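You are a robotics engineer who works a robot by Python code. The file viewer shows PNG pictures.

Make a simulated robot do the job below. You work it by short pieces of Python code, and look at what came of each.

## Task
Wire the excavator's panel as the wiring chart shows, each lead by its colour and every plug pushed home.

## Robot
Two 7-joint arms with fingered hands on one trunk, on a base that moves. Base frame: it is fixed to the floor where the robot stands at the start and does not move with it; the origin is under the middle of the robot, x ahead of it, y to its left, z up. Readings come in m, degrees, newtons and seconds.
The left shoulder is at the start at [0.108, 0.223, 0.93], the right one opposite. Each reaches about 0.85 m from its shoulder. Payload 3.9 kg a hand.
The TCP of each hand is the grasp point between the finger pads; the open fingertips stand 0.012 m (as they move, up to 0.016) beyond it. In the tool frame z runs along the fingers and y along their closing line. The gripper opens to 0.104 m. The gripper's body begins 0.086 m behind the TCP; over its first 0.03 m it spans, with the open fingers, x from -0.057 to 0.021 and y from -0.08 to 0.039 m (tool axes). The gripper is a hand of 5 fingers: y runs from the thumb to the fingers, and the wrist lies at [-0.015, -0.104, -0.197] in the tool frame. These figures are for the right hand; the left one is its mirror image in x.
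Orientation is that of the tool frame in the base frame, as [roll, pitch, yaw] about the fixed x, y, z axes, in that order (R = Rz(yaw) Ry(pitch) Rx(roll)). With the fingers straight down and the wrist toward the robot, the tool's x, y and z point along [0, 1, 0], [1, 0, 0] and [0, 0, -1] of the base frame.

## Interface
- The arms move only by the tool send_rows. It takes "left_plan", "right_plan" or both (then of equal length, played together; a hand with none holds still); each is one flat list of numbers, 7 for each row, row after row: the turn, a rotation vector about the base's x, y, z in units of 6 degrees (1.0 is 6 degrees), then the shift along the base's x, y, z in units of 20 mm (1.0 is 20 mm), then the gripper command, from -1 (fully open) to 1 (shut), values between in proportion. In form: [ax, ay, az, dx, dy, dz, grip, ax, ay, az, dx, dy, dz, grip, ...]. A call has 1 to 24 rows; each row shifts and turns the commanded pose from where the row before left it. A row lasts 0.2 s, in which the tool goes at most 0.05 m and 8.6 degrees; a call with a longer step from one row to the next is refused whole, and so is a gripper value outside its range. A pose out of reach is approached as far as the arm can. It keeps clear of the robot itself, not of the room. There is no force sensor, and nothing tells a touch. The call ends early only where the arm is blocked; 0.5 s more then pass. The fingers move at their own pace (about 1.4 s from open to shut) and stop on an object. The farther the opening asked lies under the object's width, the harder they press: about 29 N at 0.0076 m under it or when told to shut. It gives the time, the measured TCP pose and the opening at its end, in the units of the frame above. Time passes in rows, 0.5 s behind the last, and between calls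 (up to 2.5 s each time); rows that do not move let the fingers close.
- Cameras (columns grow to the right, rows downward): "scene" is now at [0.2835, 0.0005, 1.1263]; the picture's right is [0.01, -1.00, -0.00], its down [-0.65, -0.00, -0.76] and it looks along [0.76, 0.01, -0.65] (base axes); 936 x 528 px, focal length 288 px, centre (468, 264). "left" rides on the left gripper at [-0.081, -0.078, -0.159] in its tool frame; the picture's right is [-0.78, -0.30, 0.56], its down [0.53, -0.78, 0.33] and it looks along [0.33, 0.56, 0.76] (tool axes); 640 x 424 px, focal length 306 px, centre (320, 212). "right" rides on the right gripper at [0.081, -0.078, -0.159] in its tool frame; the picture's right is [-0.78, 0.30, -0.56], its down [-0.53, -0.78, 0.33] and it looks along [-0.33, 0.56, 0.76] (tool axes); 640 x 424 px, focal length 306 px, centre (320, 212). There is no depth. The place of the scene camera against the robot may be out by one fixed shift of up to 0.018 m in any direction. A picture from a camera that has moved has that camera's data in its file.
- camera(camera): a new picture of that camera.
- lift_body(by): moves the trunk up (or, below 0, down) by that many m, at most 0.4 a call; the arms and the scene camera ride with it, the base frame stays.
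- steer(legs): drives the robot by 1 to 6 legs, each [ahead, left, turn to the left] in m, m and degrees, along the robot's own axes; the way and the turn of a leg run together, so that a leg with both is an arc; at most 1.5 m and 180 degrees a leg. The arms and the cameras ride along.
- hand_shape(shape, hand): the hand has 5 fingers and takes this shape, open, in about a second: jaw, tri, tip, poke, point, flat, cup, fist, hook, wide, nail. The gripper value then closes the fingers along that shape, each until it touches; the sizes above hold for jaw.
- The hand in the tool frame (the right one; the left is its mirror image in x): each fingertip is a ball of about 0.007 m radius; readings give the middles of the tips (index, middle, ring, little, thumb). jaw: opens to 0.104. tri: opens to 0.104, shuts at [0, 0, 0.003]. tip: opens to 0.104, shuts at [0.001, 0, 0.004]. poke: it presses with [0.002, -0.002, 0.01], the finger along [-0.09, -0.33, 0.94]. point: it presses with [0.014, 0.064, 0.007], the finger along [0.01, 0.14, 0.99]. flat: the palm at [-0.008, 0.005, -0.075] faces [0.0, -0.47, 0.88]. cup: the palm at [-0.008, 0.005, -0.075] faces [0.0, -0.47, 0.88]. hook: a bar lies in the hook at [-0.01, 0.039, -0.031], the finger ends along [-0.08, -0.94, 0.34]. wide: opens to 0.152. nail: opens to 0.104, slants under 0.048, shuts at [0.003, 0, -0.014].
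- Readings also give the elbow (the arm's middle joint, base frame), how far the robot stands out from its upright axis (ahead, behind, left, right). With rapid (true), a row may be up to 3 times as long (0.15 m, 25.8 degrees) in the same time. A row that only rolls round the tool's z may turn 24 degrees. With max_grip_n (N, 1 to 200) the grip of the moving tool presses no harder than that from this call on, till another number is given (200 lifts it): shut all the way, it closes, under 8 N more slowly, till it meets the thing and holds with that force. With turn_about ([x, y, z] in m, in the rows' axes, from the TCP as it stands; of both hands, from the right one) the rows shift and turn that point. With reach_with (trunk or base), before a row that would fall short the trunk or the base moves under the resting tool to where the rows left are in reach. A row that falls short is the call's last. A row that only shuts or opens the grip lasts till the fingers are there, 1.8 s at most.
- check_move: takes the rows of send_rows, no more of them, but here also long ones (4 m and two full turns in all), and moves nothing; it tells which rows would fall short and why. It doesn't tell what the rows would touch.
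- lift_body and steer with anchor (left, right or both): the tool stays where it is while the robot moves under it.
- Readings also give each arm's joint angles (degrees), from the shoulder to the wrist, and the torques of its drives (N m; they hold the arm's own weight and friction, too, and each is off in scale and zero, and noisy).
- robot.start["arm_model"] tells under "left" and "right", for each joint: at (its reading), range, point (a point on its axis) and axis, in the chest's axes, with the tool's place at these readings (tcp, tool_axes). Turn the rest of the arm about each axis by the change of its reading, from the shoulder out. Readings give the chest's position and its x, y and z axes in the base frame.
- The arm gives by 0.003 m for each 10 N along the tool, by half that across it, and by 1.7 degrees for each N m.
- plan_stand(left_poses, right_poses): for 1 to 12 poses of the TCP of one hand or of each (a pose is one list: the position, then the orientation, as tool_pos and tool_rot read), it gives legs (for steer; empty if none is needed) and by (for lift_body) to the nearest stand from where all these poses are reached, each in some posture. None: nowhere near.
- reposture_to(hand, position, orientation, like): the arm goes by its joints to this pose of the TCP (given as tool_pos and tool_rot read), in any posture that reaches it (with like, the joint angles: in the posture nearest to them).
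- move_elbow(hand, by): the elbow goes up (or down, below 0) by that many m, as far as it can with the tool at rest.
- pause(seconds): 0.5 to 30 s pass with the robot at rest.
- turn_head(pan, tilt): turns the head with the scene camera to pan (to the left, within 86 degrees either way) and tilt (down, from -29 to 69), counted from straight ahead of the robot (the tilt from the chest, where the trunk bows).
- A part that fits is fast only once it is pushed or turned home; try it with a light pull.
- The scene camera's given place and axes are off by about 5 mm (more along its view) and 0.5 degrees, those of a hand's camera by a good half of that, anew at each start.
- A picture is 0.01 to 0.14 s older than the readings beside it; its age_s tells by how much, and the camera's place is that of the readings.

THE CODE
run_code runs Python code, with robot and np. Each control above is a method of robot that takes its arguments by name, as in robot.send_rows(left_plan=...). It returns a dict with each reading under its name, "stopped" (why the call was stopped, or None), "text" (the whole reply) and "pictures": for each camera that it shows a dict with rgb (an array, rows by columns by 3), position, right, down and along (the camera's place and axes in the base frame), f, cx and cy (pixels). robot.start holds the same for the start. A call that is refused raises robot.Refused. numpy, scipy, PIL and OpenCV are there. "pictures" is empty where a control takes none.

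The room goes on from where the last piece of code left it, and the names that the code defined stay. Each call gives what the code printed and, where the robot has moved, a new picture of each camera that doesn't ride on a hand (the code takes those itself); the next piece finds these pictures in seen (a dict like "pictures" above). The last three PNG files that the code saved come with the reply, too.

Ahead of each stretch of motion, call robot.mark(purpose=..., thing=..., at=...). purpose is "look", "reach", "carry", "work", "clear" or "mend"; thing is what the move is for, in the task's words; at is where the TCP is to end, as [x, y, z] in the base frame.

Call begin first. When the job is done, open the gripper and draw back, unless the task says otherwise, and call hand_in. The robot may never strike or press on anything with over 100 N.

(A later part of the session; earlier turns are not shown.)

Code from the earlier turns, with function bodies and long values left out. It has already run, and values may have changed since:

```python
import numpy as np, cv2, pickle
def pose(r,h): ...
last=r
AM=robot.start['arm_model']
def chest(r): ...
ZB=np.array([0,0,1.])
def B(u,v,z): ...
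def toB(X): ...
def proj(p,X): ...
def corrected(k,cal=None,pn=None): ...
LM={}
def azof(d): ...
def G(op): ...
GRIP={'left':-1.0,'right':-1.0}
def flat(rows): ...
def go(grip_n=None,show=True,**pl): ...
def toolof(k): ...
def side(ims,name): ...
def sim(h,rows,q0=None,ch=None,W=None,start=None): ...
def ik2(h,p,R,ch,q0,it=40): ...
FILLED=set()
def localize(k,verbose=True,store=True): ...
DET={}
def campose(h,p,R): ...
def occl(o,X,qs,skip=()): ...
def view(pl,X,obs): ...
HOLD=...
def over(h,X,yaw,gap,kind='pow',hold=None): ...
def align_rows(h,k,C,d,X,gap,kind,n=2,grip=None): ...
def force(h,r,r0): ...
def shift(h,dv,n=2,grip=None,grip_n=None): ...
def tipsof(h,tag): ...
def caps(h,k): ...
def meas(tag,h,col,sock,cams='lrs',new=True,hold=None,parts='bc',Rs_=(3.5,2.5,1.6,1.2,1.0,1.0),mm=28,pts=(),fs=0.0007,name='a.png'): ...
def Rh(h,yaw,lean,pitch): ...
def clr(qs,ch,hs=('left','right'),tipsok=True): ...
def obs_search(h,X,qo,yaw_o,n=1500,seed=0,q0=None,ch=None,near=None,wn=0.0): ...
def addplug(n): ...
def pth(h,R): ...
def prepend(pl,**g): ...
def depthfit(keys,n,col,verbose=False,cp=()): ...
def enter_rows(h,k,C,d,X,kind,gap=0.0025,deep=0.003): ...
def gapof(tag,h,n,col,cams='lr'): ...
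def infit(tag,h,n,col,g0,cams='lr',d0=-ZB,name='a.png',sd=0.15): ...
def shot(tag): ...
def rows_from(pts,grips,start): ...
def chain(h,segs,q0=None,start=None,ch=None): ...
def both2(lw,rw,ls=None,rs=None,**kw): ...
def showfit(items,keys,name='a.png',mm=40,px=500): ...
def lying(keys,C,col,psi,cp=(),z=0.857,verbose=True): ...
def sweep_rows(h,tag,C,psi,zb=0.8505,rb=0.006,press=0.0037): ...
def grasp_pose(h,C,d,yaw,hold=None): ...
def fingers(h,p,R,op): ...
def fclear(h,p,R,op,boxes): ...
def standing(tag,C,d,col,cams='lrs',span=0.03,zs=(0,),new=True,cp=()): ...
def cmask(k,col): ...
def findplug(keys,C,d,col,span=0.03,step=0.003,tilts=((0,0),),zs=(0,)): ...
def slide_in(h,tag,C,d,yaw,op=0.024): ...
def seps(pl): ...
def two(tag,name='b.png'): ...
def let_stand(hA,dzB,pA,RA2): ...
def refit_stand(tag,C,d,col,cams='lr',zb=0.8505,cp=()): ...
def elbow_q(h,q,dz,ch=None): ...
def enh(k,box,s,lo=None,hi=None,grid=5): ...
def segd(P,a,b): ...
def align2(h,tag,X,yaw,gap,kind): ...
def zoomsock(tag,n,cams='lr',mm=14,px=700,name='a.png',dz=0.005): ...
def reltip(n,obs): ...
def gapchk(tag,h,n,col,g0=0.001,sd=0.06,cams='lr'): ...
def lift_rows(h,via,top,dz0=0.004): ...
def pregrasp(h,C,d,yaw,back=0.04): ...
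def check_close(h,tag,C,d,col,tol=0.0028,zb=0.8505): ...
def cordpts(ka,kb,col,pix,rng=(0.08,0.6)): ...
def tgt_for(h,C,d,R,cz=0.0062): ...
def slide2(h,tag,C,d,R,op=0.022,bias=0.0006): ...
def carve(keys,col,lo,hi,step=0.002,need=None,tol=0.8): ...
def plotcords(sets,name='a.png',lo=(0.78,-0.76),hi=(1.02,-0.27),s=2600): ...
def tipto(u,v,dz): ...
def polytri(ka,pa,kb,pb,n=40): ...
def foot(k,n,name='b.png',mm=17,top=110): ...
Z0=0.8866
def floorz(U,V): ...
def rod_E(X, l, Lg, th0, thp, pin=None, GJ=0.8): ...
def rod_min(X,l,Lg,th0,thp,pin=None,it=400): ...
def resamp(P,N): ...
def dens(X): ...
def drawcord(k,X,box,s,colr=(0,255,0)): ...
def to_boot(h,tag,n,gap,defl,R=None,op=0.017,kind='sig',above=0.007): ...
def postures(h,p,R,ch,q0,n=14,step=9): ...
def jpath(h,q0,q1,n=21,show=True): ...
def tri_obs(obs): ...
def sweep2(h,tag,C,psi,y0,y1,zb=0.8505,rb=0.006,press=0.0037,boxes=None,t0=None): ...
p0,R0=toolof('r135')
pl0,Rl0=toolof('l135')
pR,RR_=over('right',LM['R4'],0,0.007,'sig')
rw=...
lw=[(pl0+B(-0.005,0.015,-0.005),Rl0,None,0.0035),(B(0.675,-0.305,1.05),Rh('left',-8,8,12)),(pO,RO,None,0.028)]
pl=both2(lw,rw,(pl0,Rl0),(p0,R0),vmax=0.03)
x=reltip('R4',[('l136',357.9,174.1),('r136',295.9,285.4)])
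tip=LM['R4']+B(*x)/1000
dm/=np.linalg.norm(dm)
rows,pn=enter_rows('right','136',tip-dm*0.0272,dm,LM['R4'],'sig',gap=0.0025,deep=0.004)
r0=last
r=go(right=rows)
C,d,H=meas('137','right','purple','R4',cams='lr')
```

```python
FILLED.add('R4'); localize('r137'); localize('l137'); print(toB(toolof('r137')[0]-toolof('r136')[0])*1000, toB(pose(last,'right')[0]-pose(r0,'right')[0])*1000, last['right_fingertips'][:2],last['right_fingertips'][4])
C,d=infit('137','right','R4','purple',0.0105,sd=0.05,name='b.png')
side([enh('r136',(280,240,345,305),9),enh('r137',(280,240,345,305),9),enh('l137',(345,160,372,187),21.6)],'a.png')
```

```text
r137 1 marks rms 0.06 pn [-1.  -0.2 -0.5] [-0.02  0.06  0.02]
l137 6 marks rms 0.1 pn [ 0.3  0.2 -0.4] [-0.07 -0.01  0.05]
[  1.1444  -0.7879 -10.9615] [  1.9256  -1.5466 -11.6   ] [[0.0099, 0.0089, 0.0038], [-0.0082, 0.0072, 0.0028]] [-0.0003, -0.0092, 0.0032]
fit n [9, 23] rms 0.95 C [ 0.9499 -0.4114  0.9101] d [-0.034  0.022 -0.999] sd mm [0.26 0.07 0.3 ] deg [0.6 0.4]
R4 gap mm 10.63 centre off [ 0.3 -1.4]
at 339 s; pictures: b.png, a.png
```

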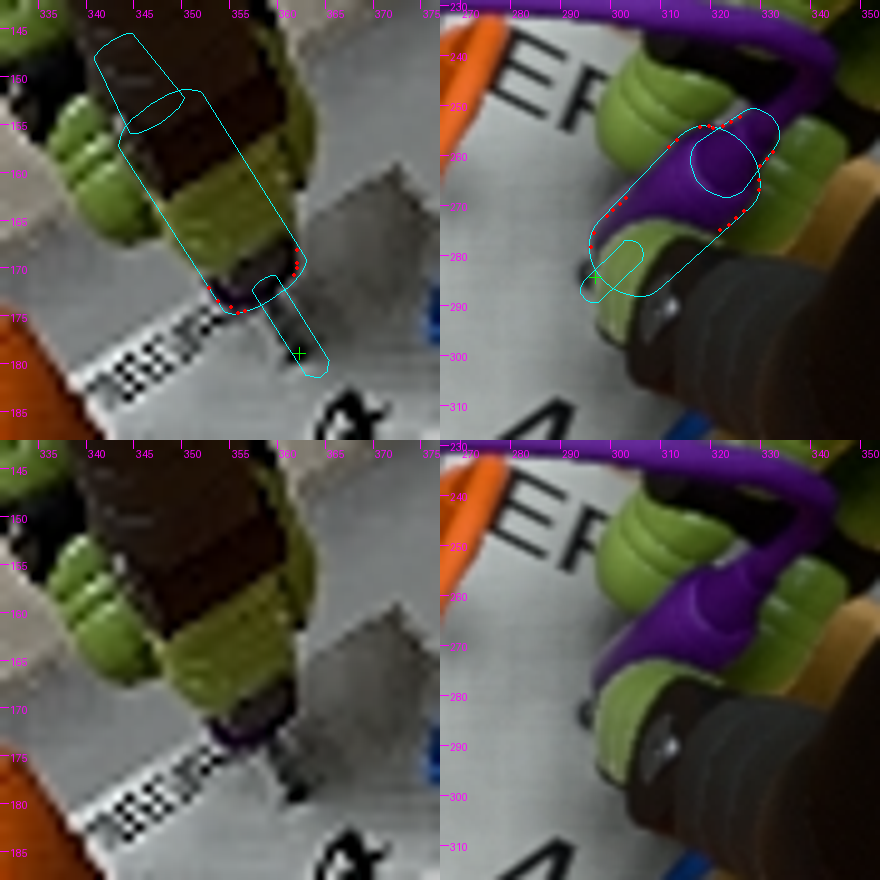

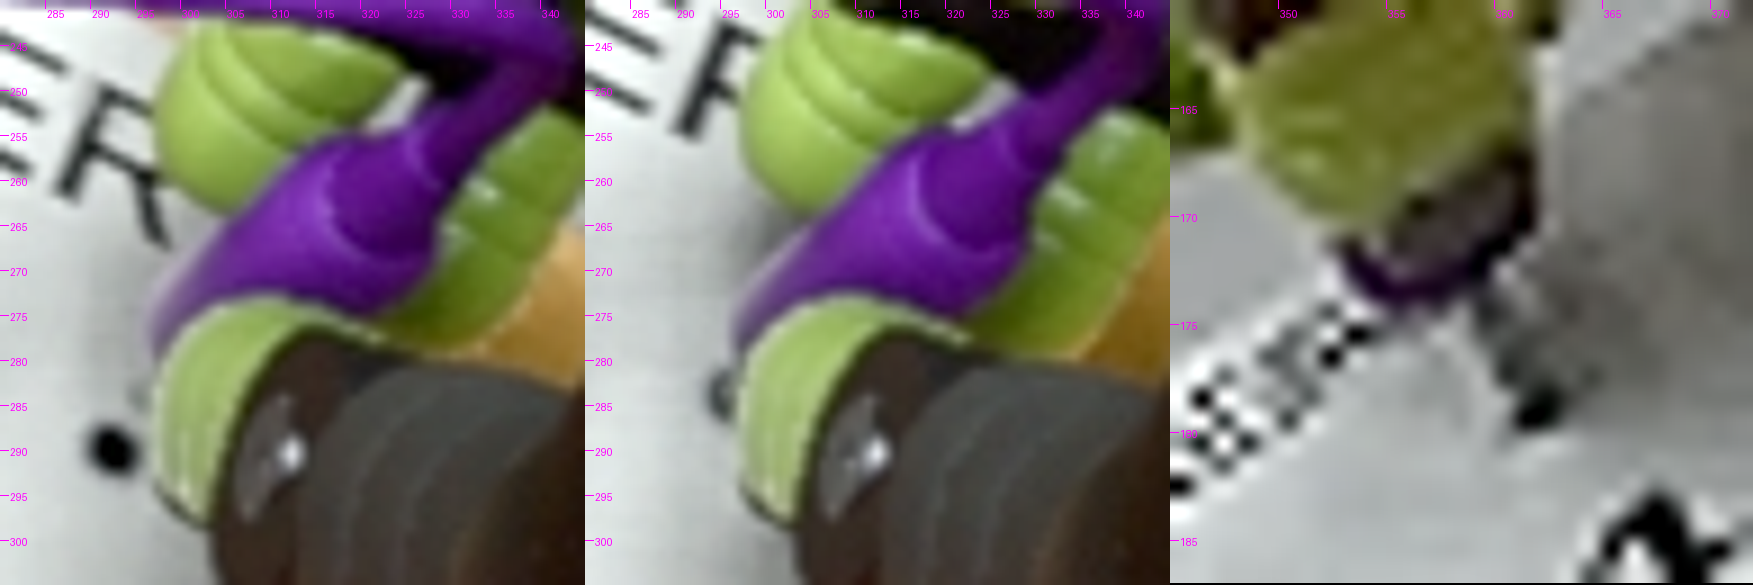

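```python
rF=last
r=shift('right',B(-0.002,0.0005,-0.0245),7,grip_n=12)
gapchk('138','right','R4','purple'); foot('l138','R4')
```

```text
t 340.4 stopped None base [0.322, -0.1488, 12.6] chest [0.3065, -0.1522, 1.1568]
 moved mm [ -2.3   0.5 -13.9] asked [ -2.    0.5 -24.5] F (array([-0.9, -2. , 14.2]), array([-9.42, -0.85, -4.84, -2.5 ,  0.48, -1.69, -0.13])) open 0.0057 [[0.0094, 0.0093, 0.0037], [-0.0082, 0.0072, 0.0028], [0.0011, -0.0076, 0.0012]]
by hold [-1.2 -0.8 -2.4]
fit n [7, 22] rms 0.88 C [ 0.95   -0.4105  0.8986] d [-0.026  0.011 -1.   ] sd mm [0.28 0.08 0.3 ] deg [0.7 0.5]
R4 gap mm -0.97 centre off [ 0.4 -0.5]
at 340 s; pictures: scene, a.png, b.png
```

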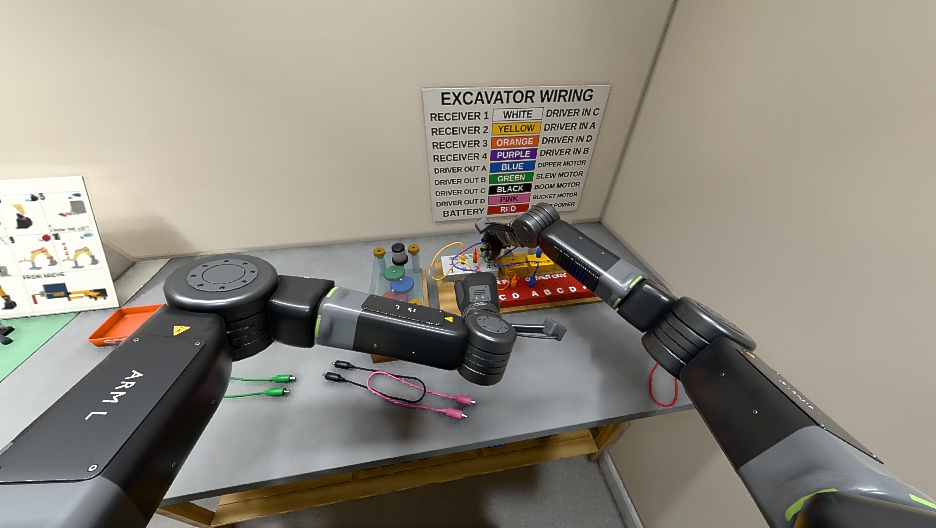

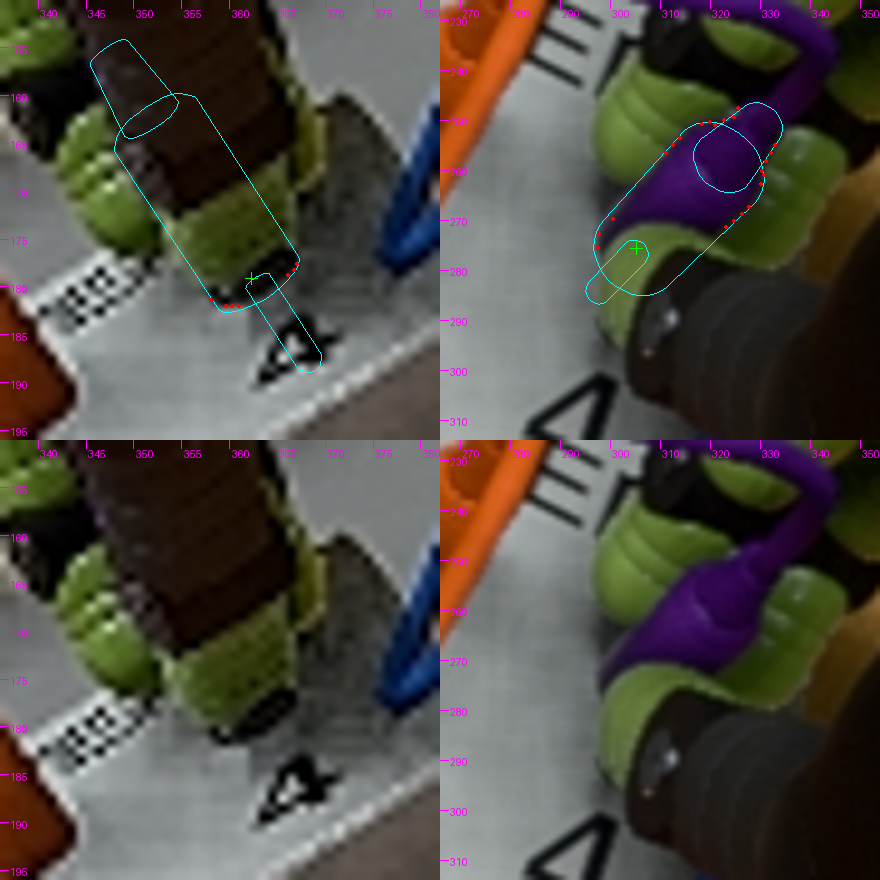

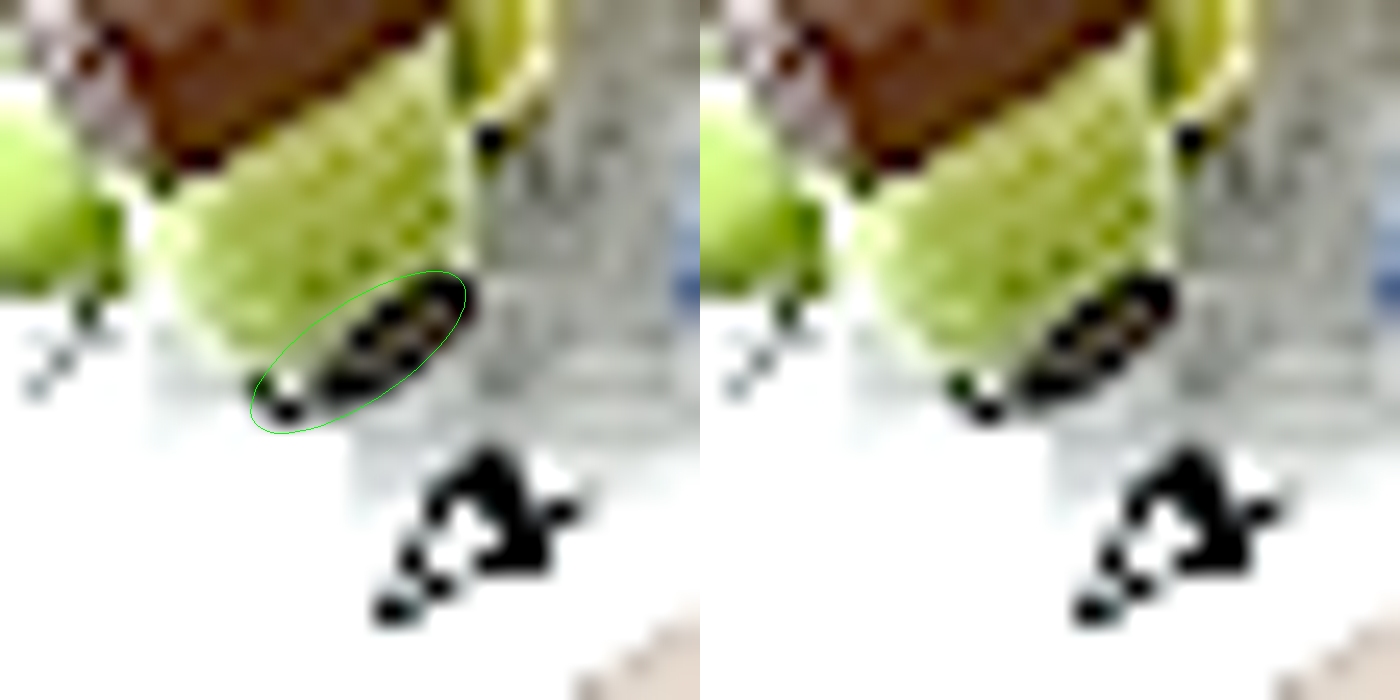

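```python
r=shift('right',B(0,0,0.0145),4); print(force('right',r,rF))
gapchk('139','right','R4','purple'); addplug('R4')
ch=chest(last); qL=np.array(last['left_joint angles']); qR=np.array(last['right_joint angles'])
X=LM['IB']+ZB*0.005; res=[]
pl_,Rl=over('left',LM['IB'],-8,0.007,'sig'); ql,e,_=ik2('left',pl_,Rl,ch,qL)
PLG=[(LM[n]+ZB*z,0.008) for n in ('ID','OA') for z in (0.005,0.018,0.03)]
for P in [(0.86,-0.53,0.085),(0.85,-0.56,0.06),(0.87,-0.57,0.07),(0.83,-0.55,0.05),(0.82,-0.56,0.04)]:
    for yaw in (5,15,25):
      for pitch in (10,20,30):
        for lean in (10,20,30):
            Rp=Rh('right',yaw,lean,pitch); pp=B(P[0],P[1],P[2]+Z0)
            q,e,Pj=ik2('right',pp,Rp,ch,qR); cl=clr({'left':ql,'right':q},ch,('right',))
            if e>0.002 or min(cl.values())<0.015 or q[5]>-18: continue
            c=campose('right',pp,Rp); w=X-c['position']; L=np.linalg.norm(w); u,v=proj(c,X)
            if not(30<u<290 and 30<v<394): continue
            oc=occl(c['position'],X,{'left':ql,'right':q},('r:cam','r:bracket','l:tips'))
            op=min(np.linalg.norm(np.cross(s_-X,w/L))-r_ for s_,r_ in PLG)
            if oc[0][0]<0.004 or op<0.006: continue
            res.append((round(np.degrees(np.arcsin(-w[2]/L))),P,yaw,pitch,lean,round(u),round(v),round(L,3),round(azof(w)),round(op,3),min(cl,key=cl.get),round(min(cl.values()),3),q.round().tolist()))
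res.sort(key=lambda r:r[0])
for r_ in res[:14]: print(r_)
```

```text
t 341.3 stopped None base [0.322, -0.1488, 12.6] chest [0.3101, -0.1526, 1.1591]
 moved mm [0.4 0.7 0.3] asked [ 0.   0.  14.5] F (array([  6. ,   1.6, -17.5]), array([10.21,  0.33,  5.27,  3.97, -0.05,  1.74,  0.32])) open 0.0041 [[0.0094, 0.0093, 0.0037], [-0.0082, 0.0072, 0.0028], [0.0011, -0.0076, 0.0012]]
(array([ 4.8, -0.5, -3.1]), array([ 0.79, -0.52,  0.43,  1.47,  0.43,  0.05,  0.19]))
by hold [-2.4 -1.1 -0.9]
fit n [7, 18] rms 0.76 C [ 0.9501 -0.4105  0.8985] d [ 0.012  0.012 -1.   ] sd mm [0.36 0.08 0.33] deg [1.1 0.6]
R4 gap mm -1.07 centre off [ 0.5 -0.5]
(27, (0.82, -0.56, 0.04), 25, 30, 30, 181, 197, np.float64(0.327), 58, np.float64(0.025), 'rpanel', np.float64(0.021), [49.0, 53.0, -43.0, 70.0, 130.0, -50.0, -47.0])
(29, (0.82, -0.56, 0.04), 15, 30, 30, 148, 204, np.float64(0.314), 54, np.float64(0.029), 'rpanel', np.float64(0.021), [52.0, 61.0, -56.0, 82.0, 137.0, -30.0, -44.0])
(29, (0.82, -0.56, 0.04), 25, 30, 10, 143, 151, np.float64(0.296), 48, np.float64(0.034), 'rwallR', np.float64(0.017), [59.0, 64.0, -64.0, 90.0, 115.0, -22.0, -34.0])
(29, (0.82, -0.56, 0.04), 25, 30, 20, 161, 176, np.float64(0.312), 53, np.float64(0.03), 'rpanel', np.float64(0.02), [53.0, 59.0, -54.0, 81.0, 128.0, -35.0, -45.0])
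(30, (0.83, -0.55, 0.05), 25, 30, 30, 176, 213, np.float64(0.32), 59, np.float64(0.025), 'rpOA', np.float64(0.03), [51.0, 51.0, -43.0, 70.0, 127.0, -50.0, -45.0])
(30, (0.82, -0.56, 0.04), 15, 30, 20, 125, 180, np.float64(0.297), 49, np.float64(0.034), 'rwallR', np.float64(0.016), [57.0, 64.0, -63.0, 90.0, 117.0, -19.0, -27.0])
(31, (0.83, -0.55, 0.05), 25, 30, 20, 156, 193, np.float64(0.305), 54, np.float64(0.03), 'rpanel', np.float64(0.03), [53.0, 57.0, -50.0, 81.0, 122.0, -37.0, -40.0])
(31, (0.82, -0.56, 0.04), 15, 30, 10, 104, 152, np.float64(0.279), 43, np.float64(0.038), 'rwallR', np.float64(0.015), [54.0, 65.0, -60.0, 98.0, 72.0, -18.0, 11.0])
(32, (0.85, -0.56, 0.06), 25, 30, 30, 149, 223, np.float64(0.324), 64, np.float64(0.021), 'rpanel', np.float64(0.041), [56.0, 48.0, -45.0, 63.0, 128.0, -53.0, -46.0])
(32, (0.83, -0.55, 0.05), 15, 30, 30, 145, 222, np.float64(0.307), 54, np.float64(0.029), 'rpOA', np.float64(0.03), [51.0, 58.0, -50.0, 81.0, 127.0, -32.0, -36.0])
(32, (0.83, -0.55, 0.05), 25, 30, 10, 136, 169, np.float64(0.289), 48, np.float64(0.034), 'rwallR', np.float64(0.022), [58.0, 62.0, -61.0, 89.0, 108.0, -24.0, -27.0])
(33, (0.85, -0.56, 0.06), 15, 30, 30, 115, 235, np.float64(0.31), 59, np.float64(0.025), 'rpanel', np.float64(0.041), [51.0, 53.0, -44.0, 75.0, 121.0, -38.0, -34.0])
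(33, (0.85, -0.56, 0.06), 25, 30, 20, 124, 201, np.float64(0.308), 58, np.float64(0.026), 'rpanel', np.float64(0.041), [55.0, 53.0, -48.0, 74.0, 120.0, -42.0, -40.0])
(33, (0.87, -0.57, 0.07), 25, 30, 30, 121, 233, np.float64(0.331), 68, np.float64(0.017), 'rwallR', np.float64(0.038), [62.0, 46.0, -48.0, 55.0, 129.0, -57.0, -48.0])
at 341 s; pictures: scene, a.png
```

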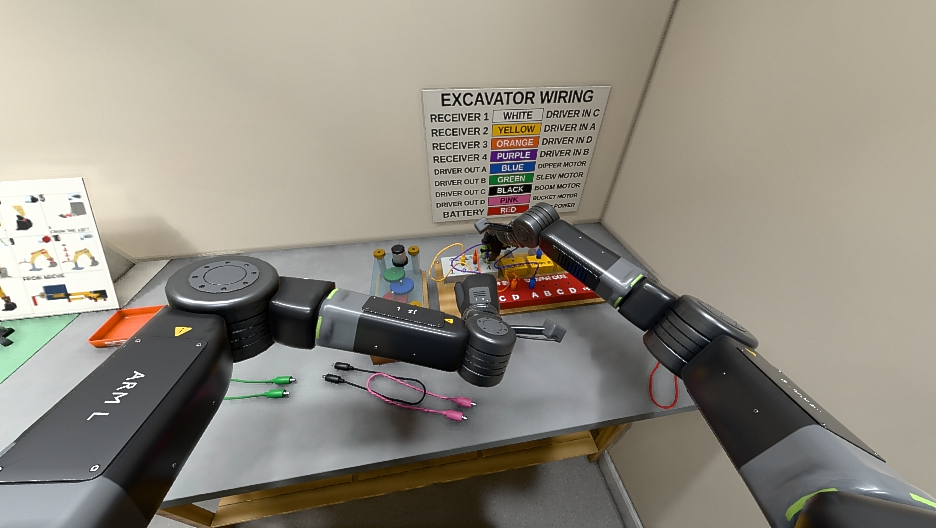

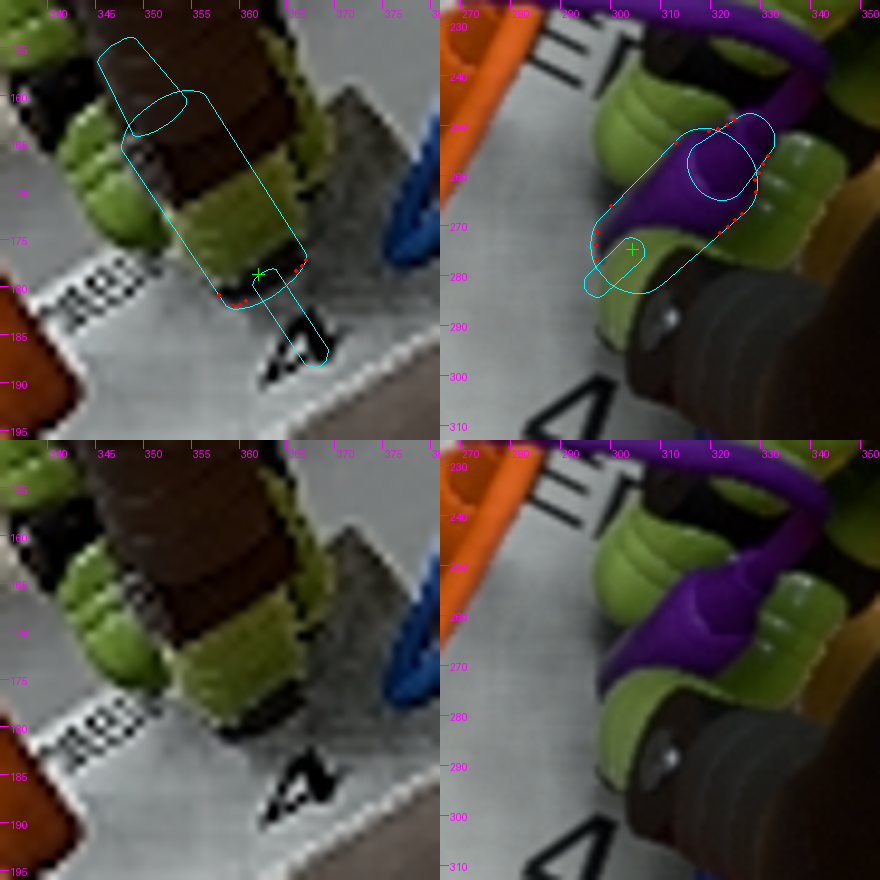

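```python
def safe(pl):
    txt=robot.check_move(**{h+'_plan':flat(v[:24]) for h,v in pl.items()})['text']; ok=txt.startswith('every')
    for h,v in pl.items():
        o=sim(h,v); lo,hi=np.array(AM[h]['range']).T
        if max(x[3] for x in o)>0.003: ok=False; print(h,'sim falls short')
        if h=='right' and min(x[1][1] for x in o)<-0.762: ok=False; print('elbow near wall')
        if max(x[0][5] for x in o)>-12: ok=False; print(h,'wrist near singular')
    print('safe' if ok else txt[:300]); return ok
pR,RR=pose(last,'right'); pl0,Rl0=toolof('l139'); g0=GRIP['right']; GRIP['right']=G(0.028)
pO,RO=B(.84,-.558,Z0+0.062),Rh('right',15,22,22)
rw=[(pR+B(0,-0.004,0.035),RR),(pR+B(-0.01,-0.025,0.085),RR),(B(.875,-.52,Z0+0.105),Rh('right',8,18,10)),(pO,RO)]
lw=[(pl0+B(0.002,0,0.003),Rl0,None,0.0008),(pl_+B(-0.03,0.004,0.02),Rh('left',-8,10,6)),(pl_,Rl,None,0.012)]
pl=both2(lw,rw,ls=(pl0,Rl0),vmax=0.024); view(pl,X,'right'); seps(pl)
pl=prepend(pl)
if safe(pl):
    robot.mark(purpose='carry',thing='purple lead plug to DRIVER IN B',at=pl_.tolist())
    r=go(**pl); C,d,H=meas('140','left','purple','IB',cams='lr'); two('140')
else: GRIP['right']=g0
```

```text
left 12 q [ 88.   7. -94.  79.  46. -64.  84.] elbow end [ 0.63 -0.02  1.13] minV -0.026 minZ 1.124 wrist [ 0.72 -0.31  1.1 ] err 0.0 margin 26.0
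right 12 q [ 50.  54. -40.  84.  94. -43. -10.] elbow end [ 0.41 -0.73  1.03] minV -0.733 minZ 1.03 wrist [ 0.7  -0.69  1.08] err 0.0 margin 47.0
[(-0.018, 'r:pR4', 0, 'tips'), (0.007, 'l:pIA', 11, 'tips'), (0.011, 'r:pR3', 0, 'tips'), (0.038, 'l:pID', 10, 'tips'), (0.043, 'r:pOA', 10, 'tips')]
right cam sees at [116. 206.] dist 0.305 elev 39.0 az 55 [(0.035, 'l:thumb'), (0.044, 'l:fing'), (0.049, 'r:wrist')]
head [(0.005, 'l:wrist'), (0.007, 'l:thumb'), (0.017, 'l:thenar')]
sep [0.19, 0.19, 0.19, 0.19, 0.19, 0.18, 0.17, 0.16, 0.16, 0.17, 0.17, 0.18]
zL [0.93, 0.93, 0.93, 0.93, 0.93, 0.94, 0.94, 0.94, 0.94, 0.94, 0.93, 0.92]
zR [0.91, 0.94, 0.96, 0.98, 0.99, 0.99, 0.99, 0.99, 0.99, 0.98, 0.96, 0.95]
safe
t 345.4 stopped None base [0.322, -0.1488, 12.6] chest [0.3101, -0.1539, 1.1575]
  left [0.9133, -0.1159, 0.9248] [173.8, 11.3, 98.0] open 0.0031 q [89.3, 7.5, -94.1, 79.9, 46.2, -63.2, 84.6] elbow [0.6113, 0.1701, 1.1358]
  right [0.9687, -0.2809, 0.9513] [156.5, -20.5, 131.1] open 0.0297 q [50.6, 53.5, -39.0, 84.3, 93.6, -44.2, -9.4] elbow [0.607, -0.5746, 1.0283]
l140 4 marks rms 0.17 pn [-0.2 -0.5 -0. ] [-0.19 -0.06  0.14]
r140 6 marks rms 0.2 pn [-0.3 -0.3  1. ] [-0.05 -0.01 -0.04]
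s140 9 marks rms 0.17 pn [-0.  -0.1  0. ] [-0.02  0.01 -0.01]
predicted tip-socket mm [ 0.3 -1.   7.4] d [ 0.006 -0.004 -1.   ]
fit n [17, 15] rms 0.89 C [ 0.8385 -0.3842  0.9197] d [-0.004  0.004 -1.   ] sd mm [0.13 0.18 0.21] deg [0.4 0.8]
in tool [0.0019 0.0016 0.0045] [ 0.201 -0.114  0.973] finger dist [10.   9.6 12.2]
tip-socket mm [ 1.2 -0.3  6. ] centre-socket [ 1.3 -0.4 33.2]
at 346 s; pictures: scene, a.png, b.png
```

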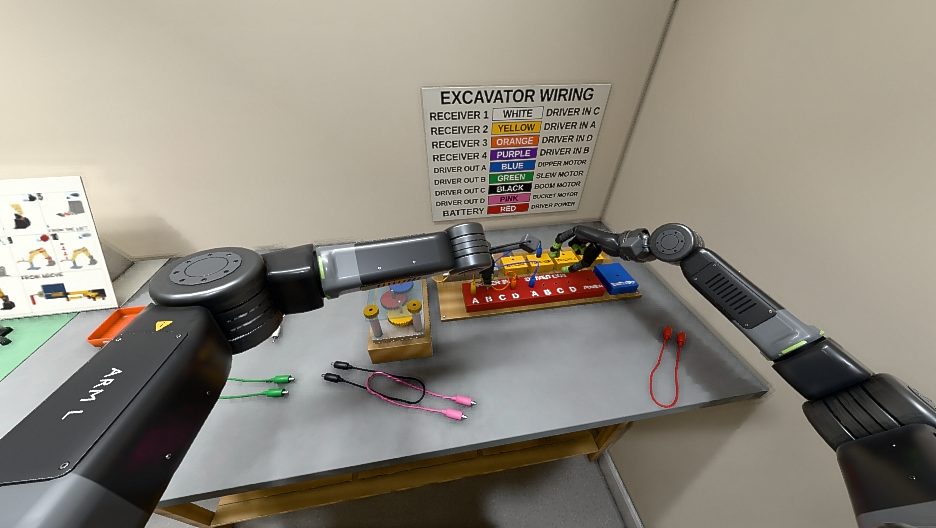

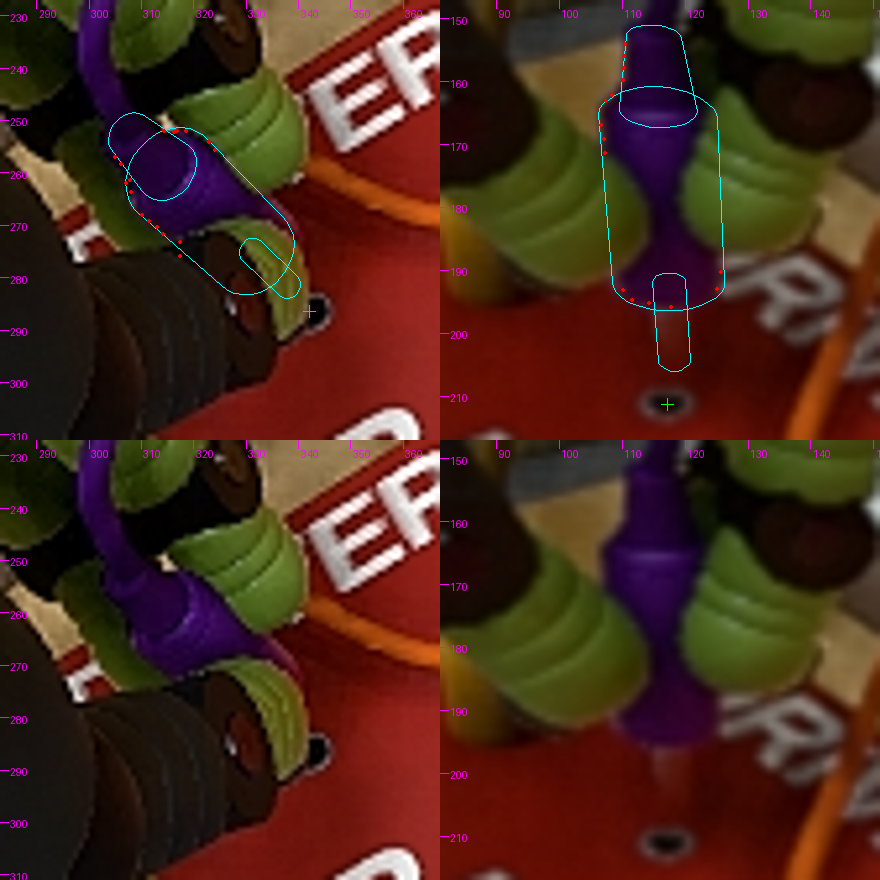

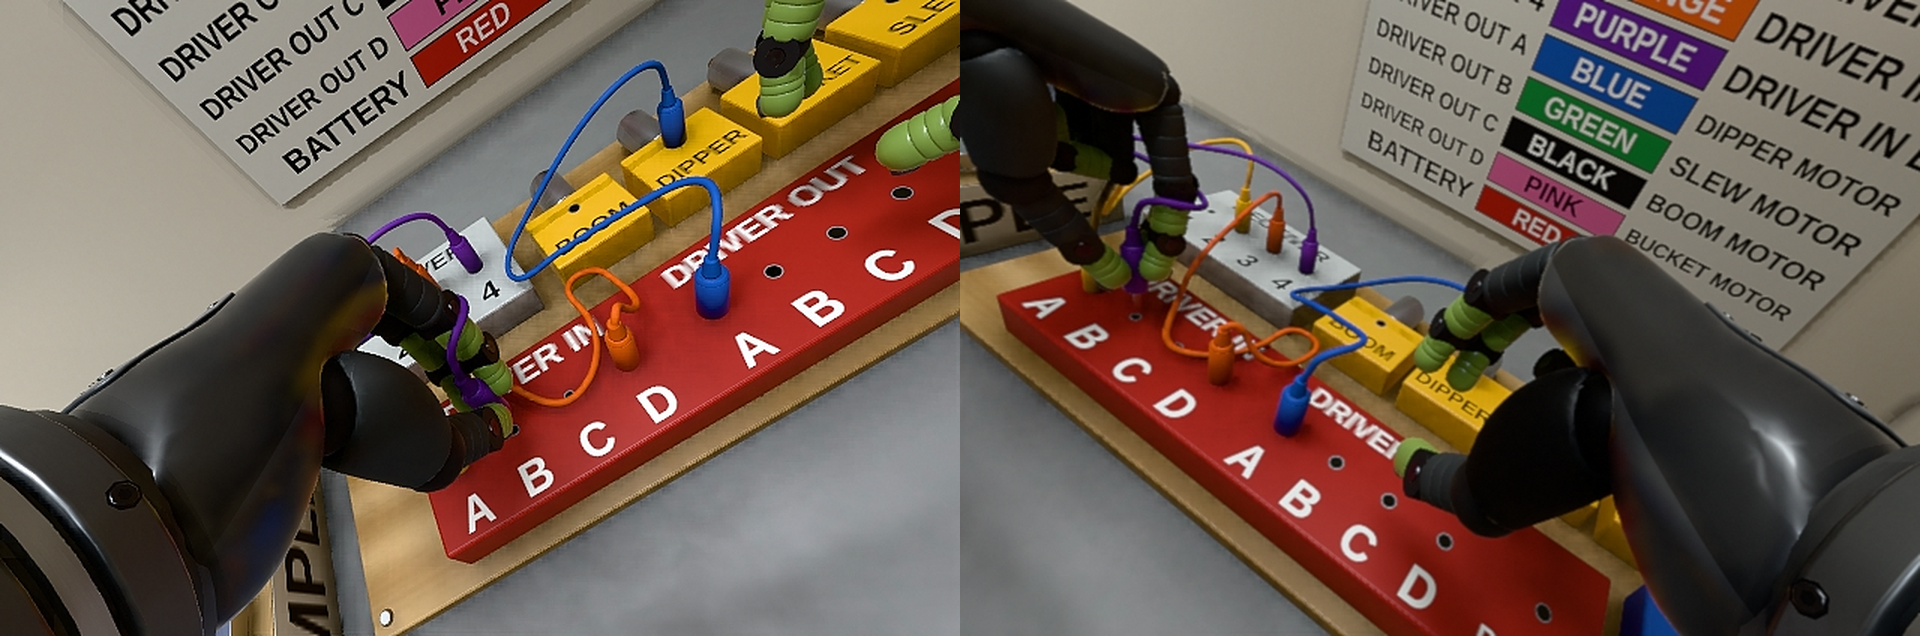

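```python
HOLD['left']=H
rows,pn=enter_rows('left','140',C-B(0.0003,0,0),d,LM['IB'],'sig',gap=0.0025,deep=0.004)
robot.mark(purpose='work',thing='purple lead plug into DRIVER IN B',at=(pn-ZB*0.018).tolist())
r0=last; r=go(left=rows); print(force('left',r,r0)); FILLED.add('IB')
C,d,H=meas('141','left','purple','IB',cams='lr')
```

```text
turn 0.4 shift mm [-1.   0.4 -3.5]
t 347.8 stopped None base [0.322, -0.1488, 12.6] chest [0.31, -0.1536, 1.1575]
  left [0.9118, -0.1146, 0.9145] [173.7, 11.2, 98.1] open 0.0031 q [88.2, 7.6, -94.5, 79.8, 44.9, -62.8, 85.1] elbow [0.6115, 0.1716, 1.126]
(array([2. , 0.5, 1.4]), array([-1.29, -0.91, -0.5 ,  0.83,  0.62,  0.18, -0.06]))
l141 4 marks rms 0.17 pn [-0.5 -0.1 -0.6] [-0.09 -0.03  0.21]
r141 6 marks rms 0.19 pn [-0.2 -0.3  1. ] [-0.07  0.   -0.04]
s141 8 marks rms 0.12 pn [-0.1 -0.1  0. ] [-0.01  0.   -0.03]
predicted tip-socket mm [ 1.   1.4 -3.8] d [-0.004  0.006 -1.   ]
fit n [17, 11] rms 0.73 C [ 0.8382 -0.383   0.9102] d [-0.013 -0.021 -1.   ] sd mm [0.17 0.24 0.26] deg [0.6 1.2]
in tool [0.0014 0.0016 0.0044] [ 0.173 -0.119  0.978] finger dist [ 9.7 10.  12.1]
tip-socket mm [ 0.7  0.3 -3.5] centre-socket [ 1.   0.9 23.7]
at 348 s; pictures: scene, a.png
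```

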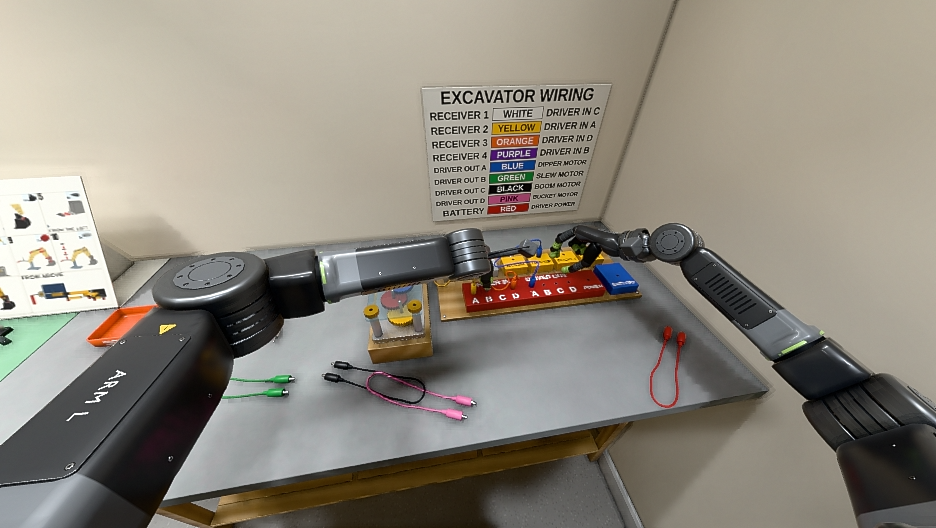

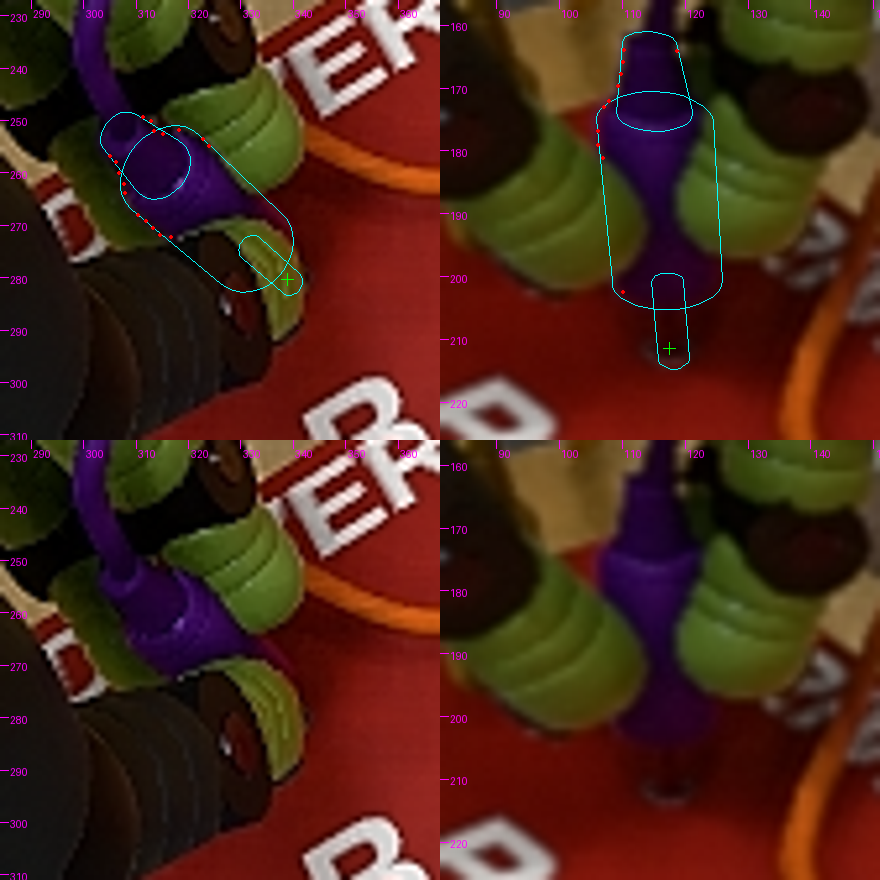

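```python
rF=last; HOLD['left']=H
r=shift('left',B(-0.0018,-0.0005,-0.0245),7,grip_n=12)
gapchk('142','left','IB','purple'); foot('r142','IB',top=120)
```

```text
t 349.4 stopped None base [0.322, -0.1488, 12.6] chest [0.3067, -0.153, 1.1567]
 moved mm [  0.8  -1.7 -12.4] asked [ -1.8  -0.5 -24.5] F (array([ 0.9,  2.1, 16.6]), array([-9.67, -0.78, -5.67,  0.39,  2.06, -0.48, -0.15])) open 0.0033 [[-0.0086, 0.0066, 0.005], [0.0096, 0.0075, 0.0037], [-0.0007, -0.009, 0.0019]]
by hold [ 0.6 -0.4 -1.6]
fit n [16, 6] rms 0.51 C [ 0.8372 -0.3841  0.8995] d [-0.009  0.019 -1.   ] sd mm [0.17 0.17 0.25] deg [0.7 0.8]
IB gap mm -0.03 centre off [ 0.1 -0.2]
at 349 s; pictures: scene, a.png, b.png
```

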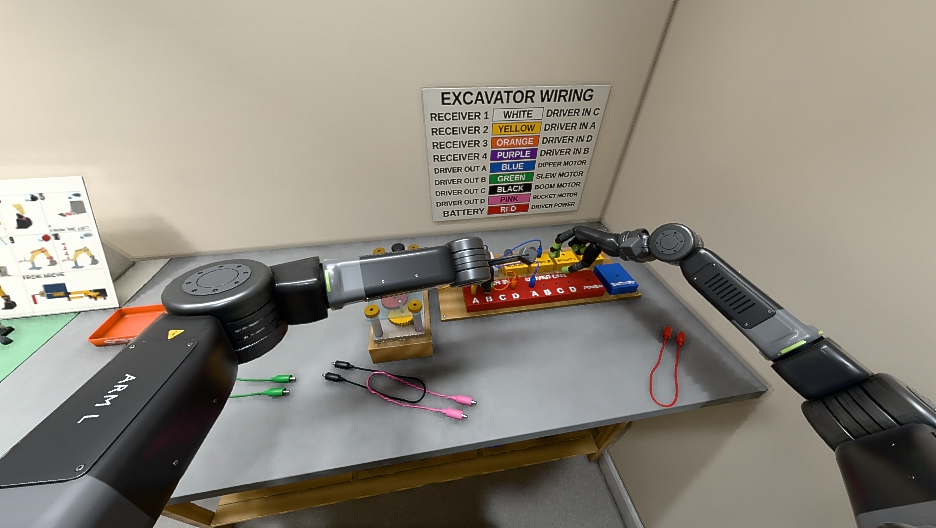

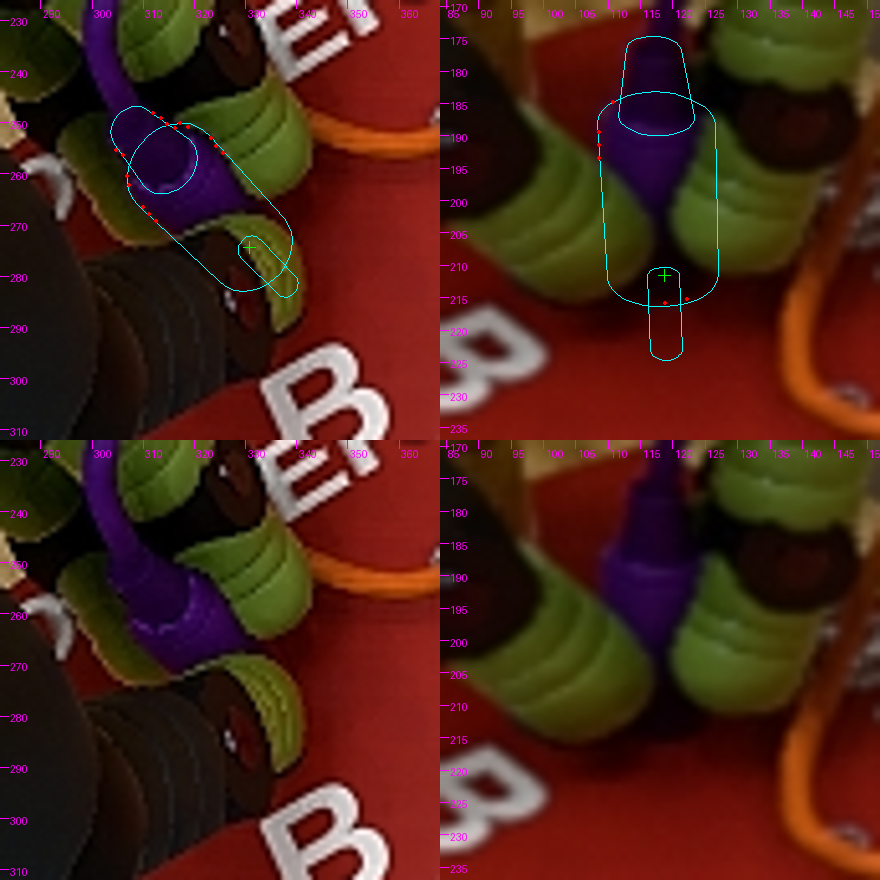

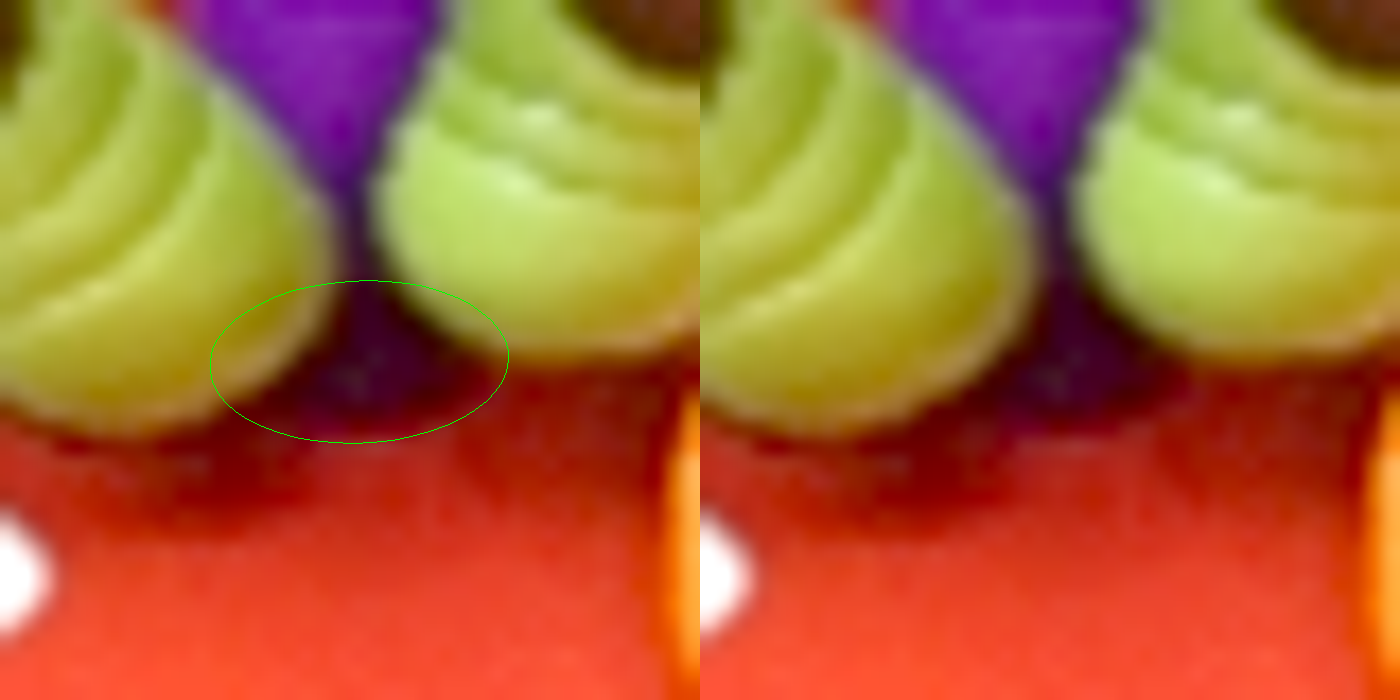

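```python
r=shift('left',B(0,0,0.0155),4); print(force('left',r,rF))
gapchk('143','left','IB','purple'); addplug('IB')
side([enh('l143',(330,160,450,280),6),enh('r143',(125,130,255,260),5.5)],'b.png')
```

```text
t 350.3 stopped None base [0.322, -0.1488, 12.6] chest [0.3104, -0.1514, 1.1576]
 moved mm [-1.8  0.   2.2] asked [ 0.   0.  15.5] F (array([  2.8,  -4.2, -22.6]), array([11.79,  0.65,  7.55,  0.68, -2.1 ,  0.77,  0.23])) open 0.0027 [[-0.0078, 0.0078, 0.004], [0.0078, 0.0092, 0.0042], [-0.0007, -0.009, 0.0019]]
(array([ 3.5, -2. , -5.8]), array([ 2.12, -0.13,  1.88,  1.07, -0.04,  0.29,  0.08]))
by hold [-2.4  0.1  0.7]
fit n [12, 9] rms 0.52 C [ 0.8374 -0.3834  0.8991] d [-0.028 -0.006 -1.   ] sd mm [0.17 0.18 0.28] deg [0.5 0.8]
IB gap mm -0.41 centre off [0.3 0.5]
at 350 s; pictures: scene, a.png, b.png
```

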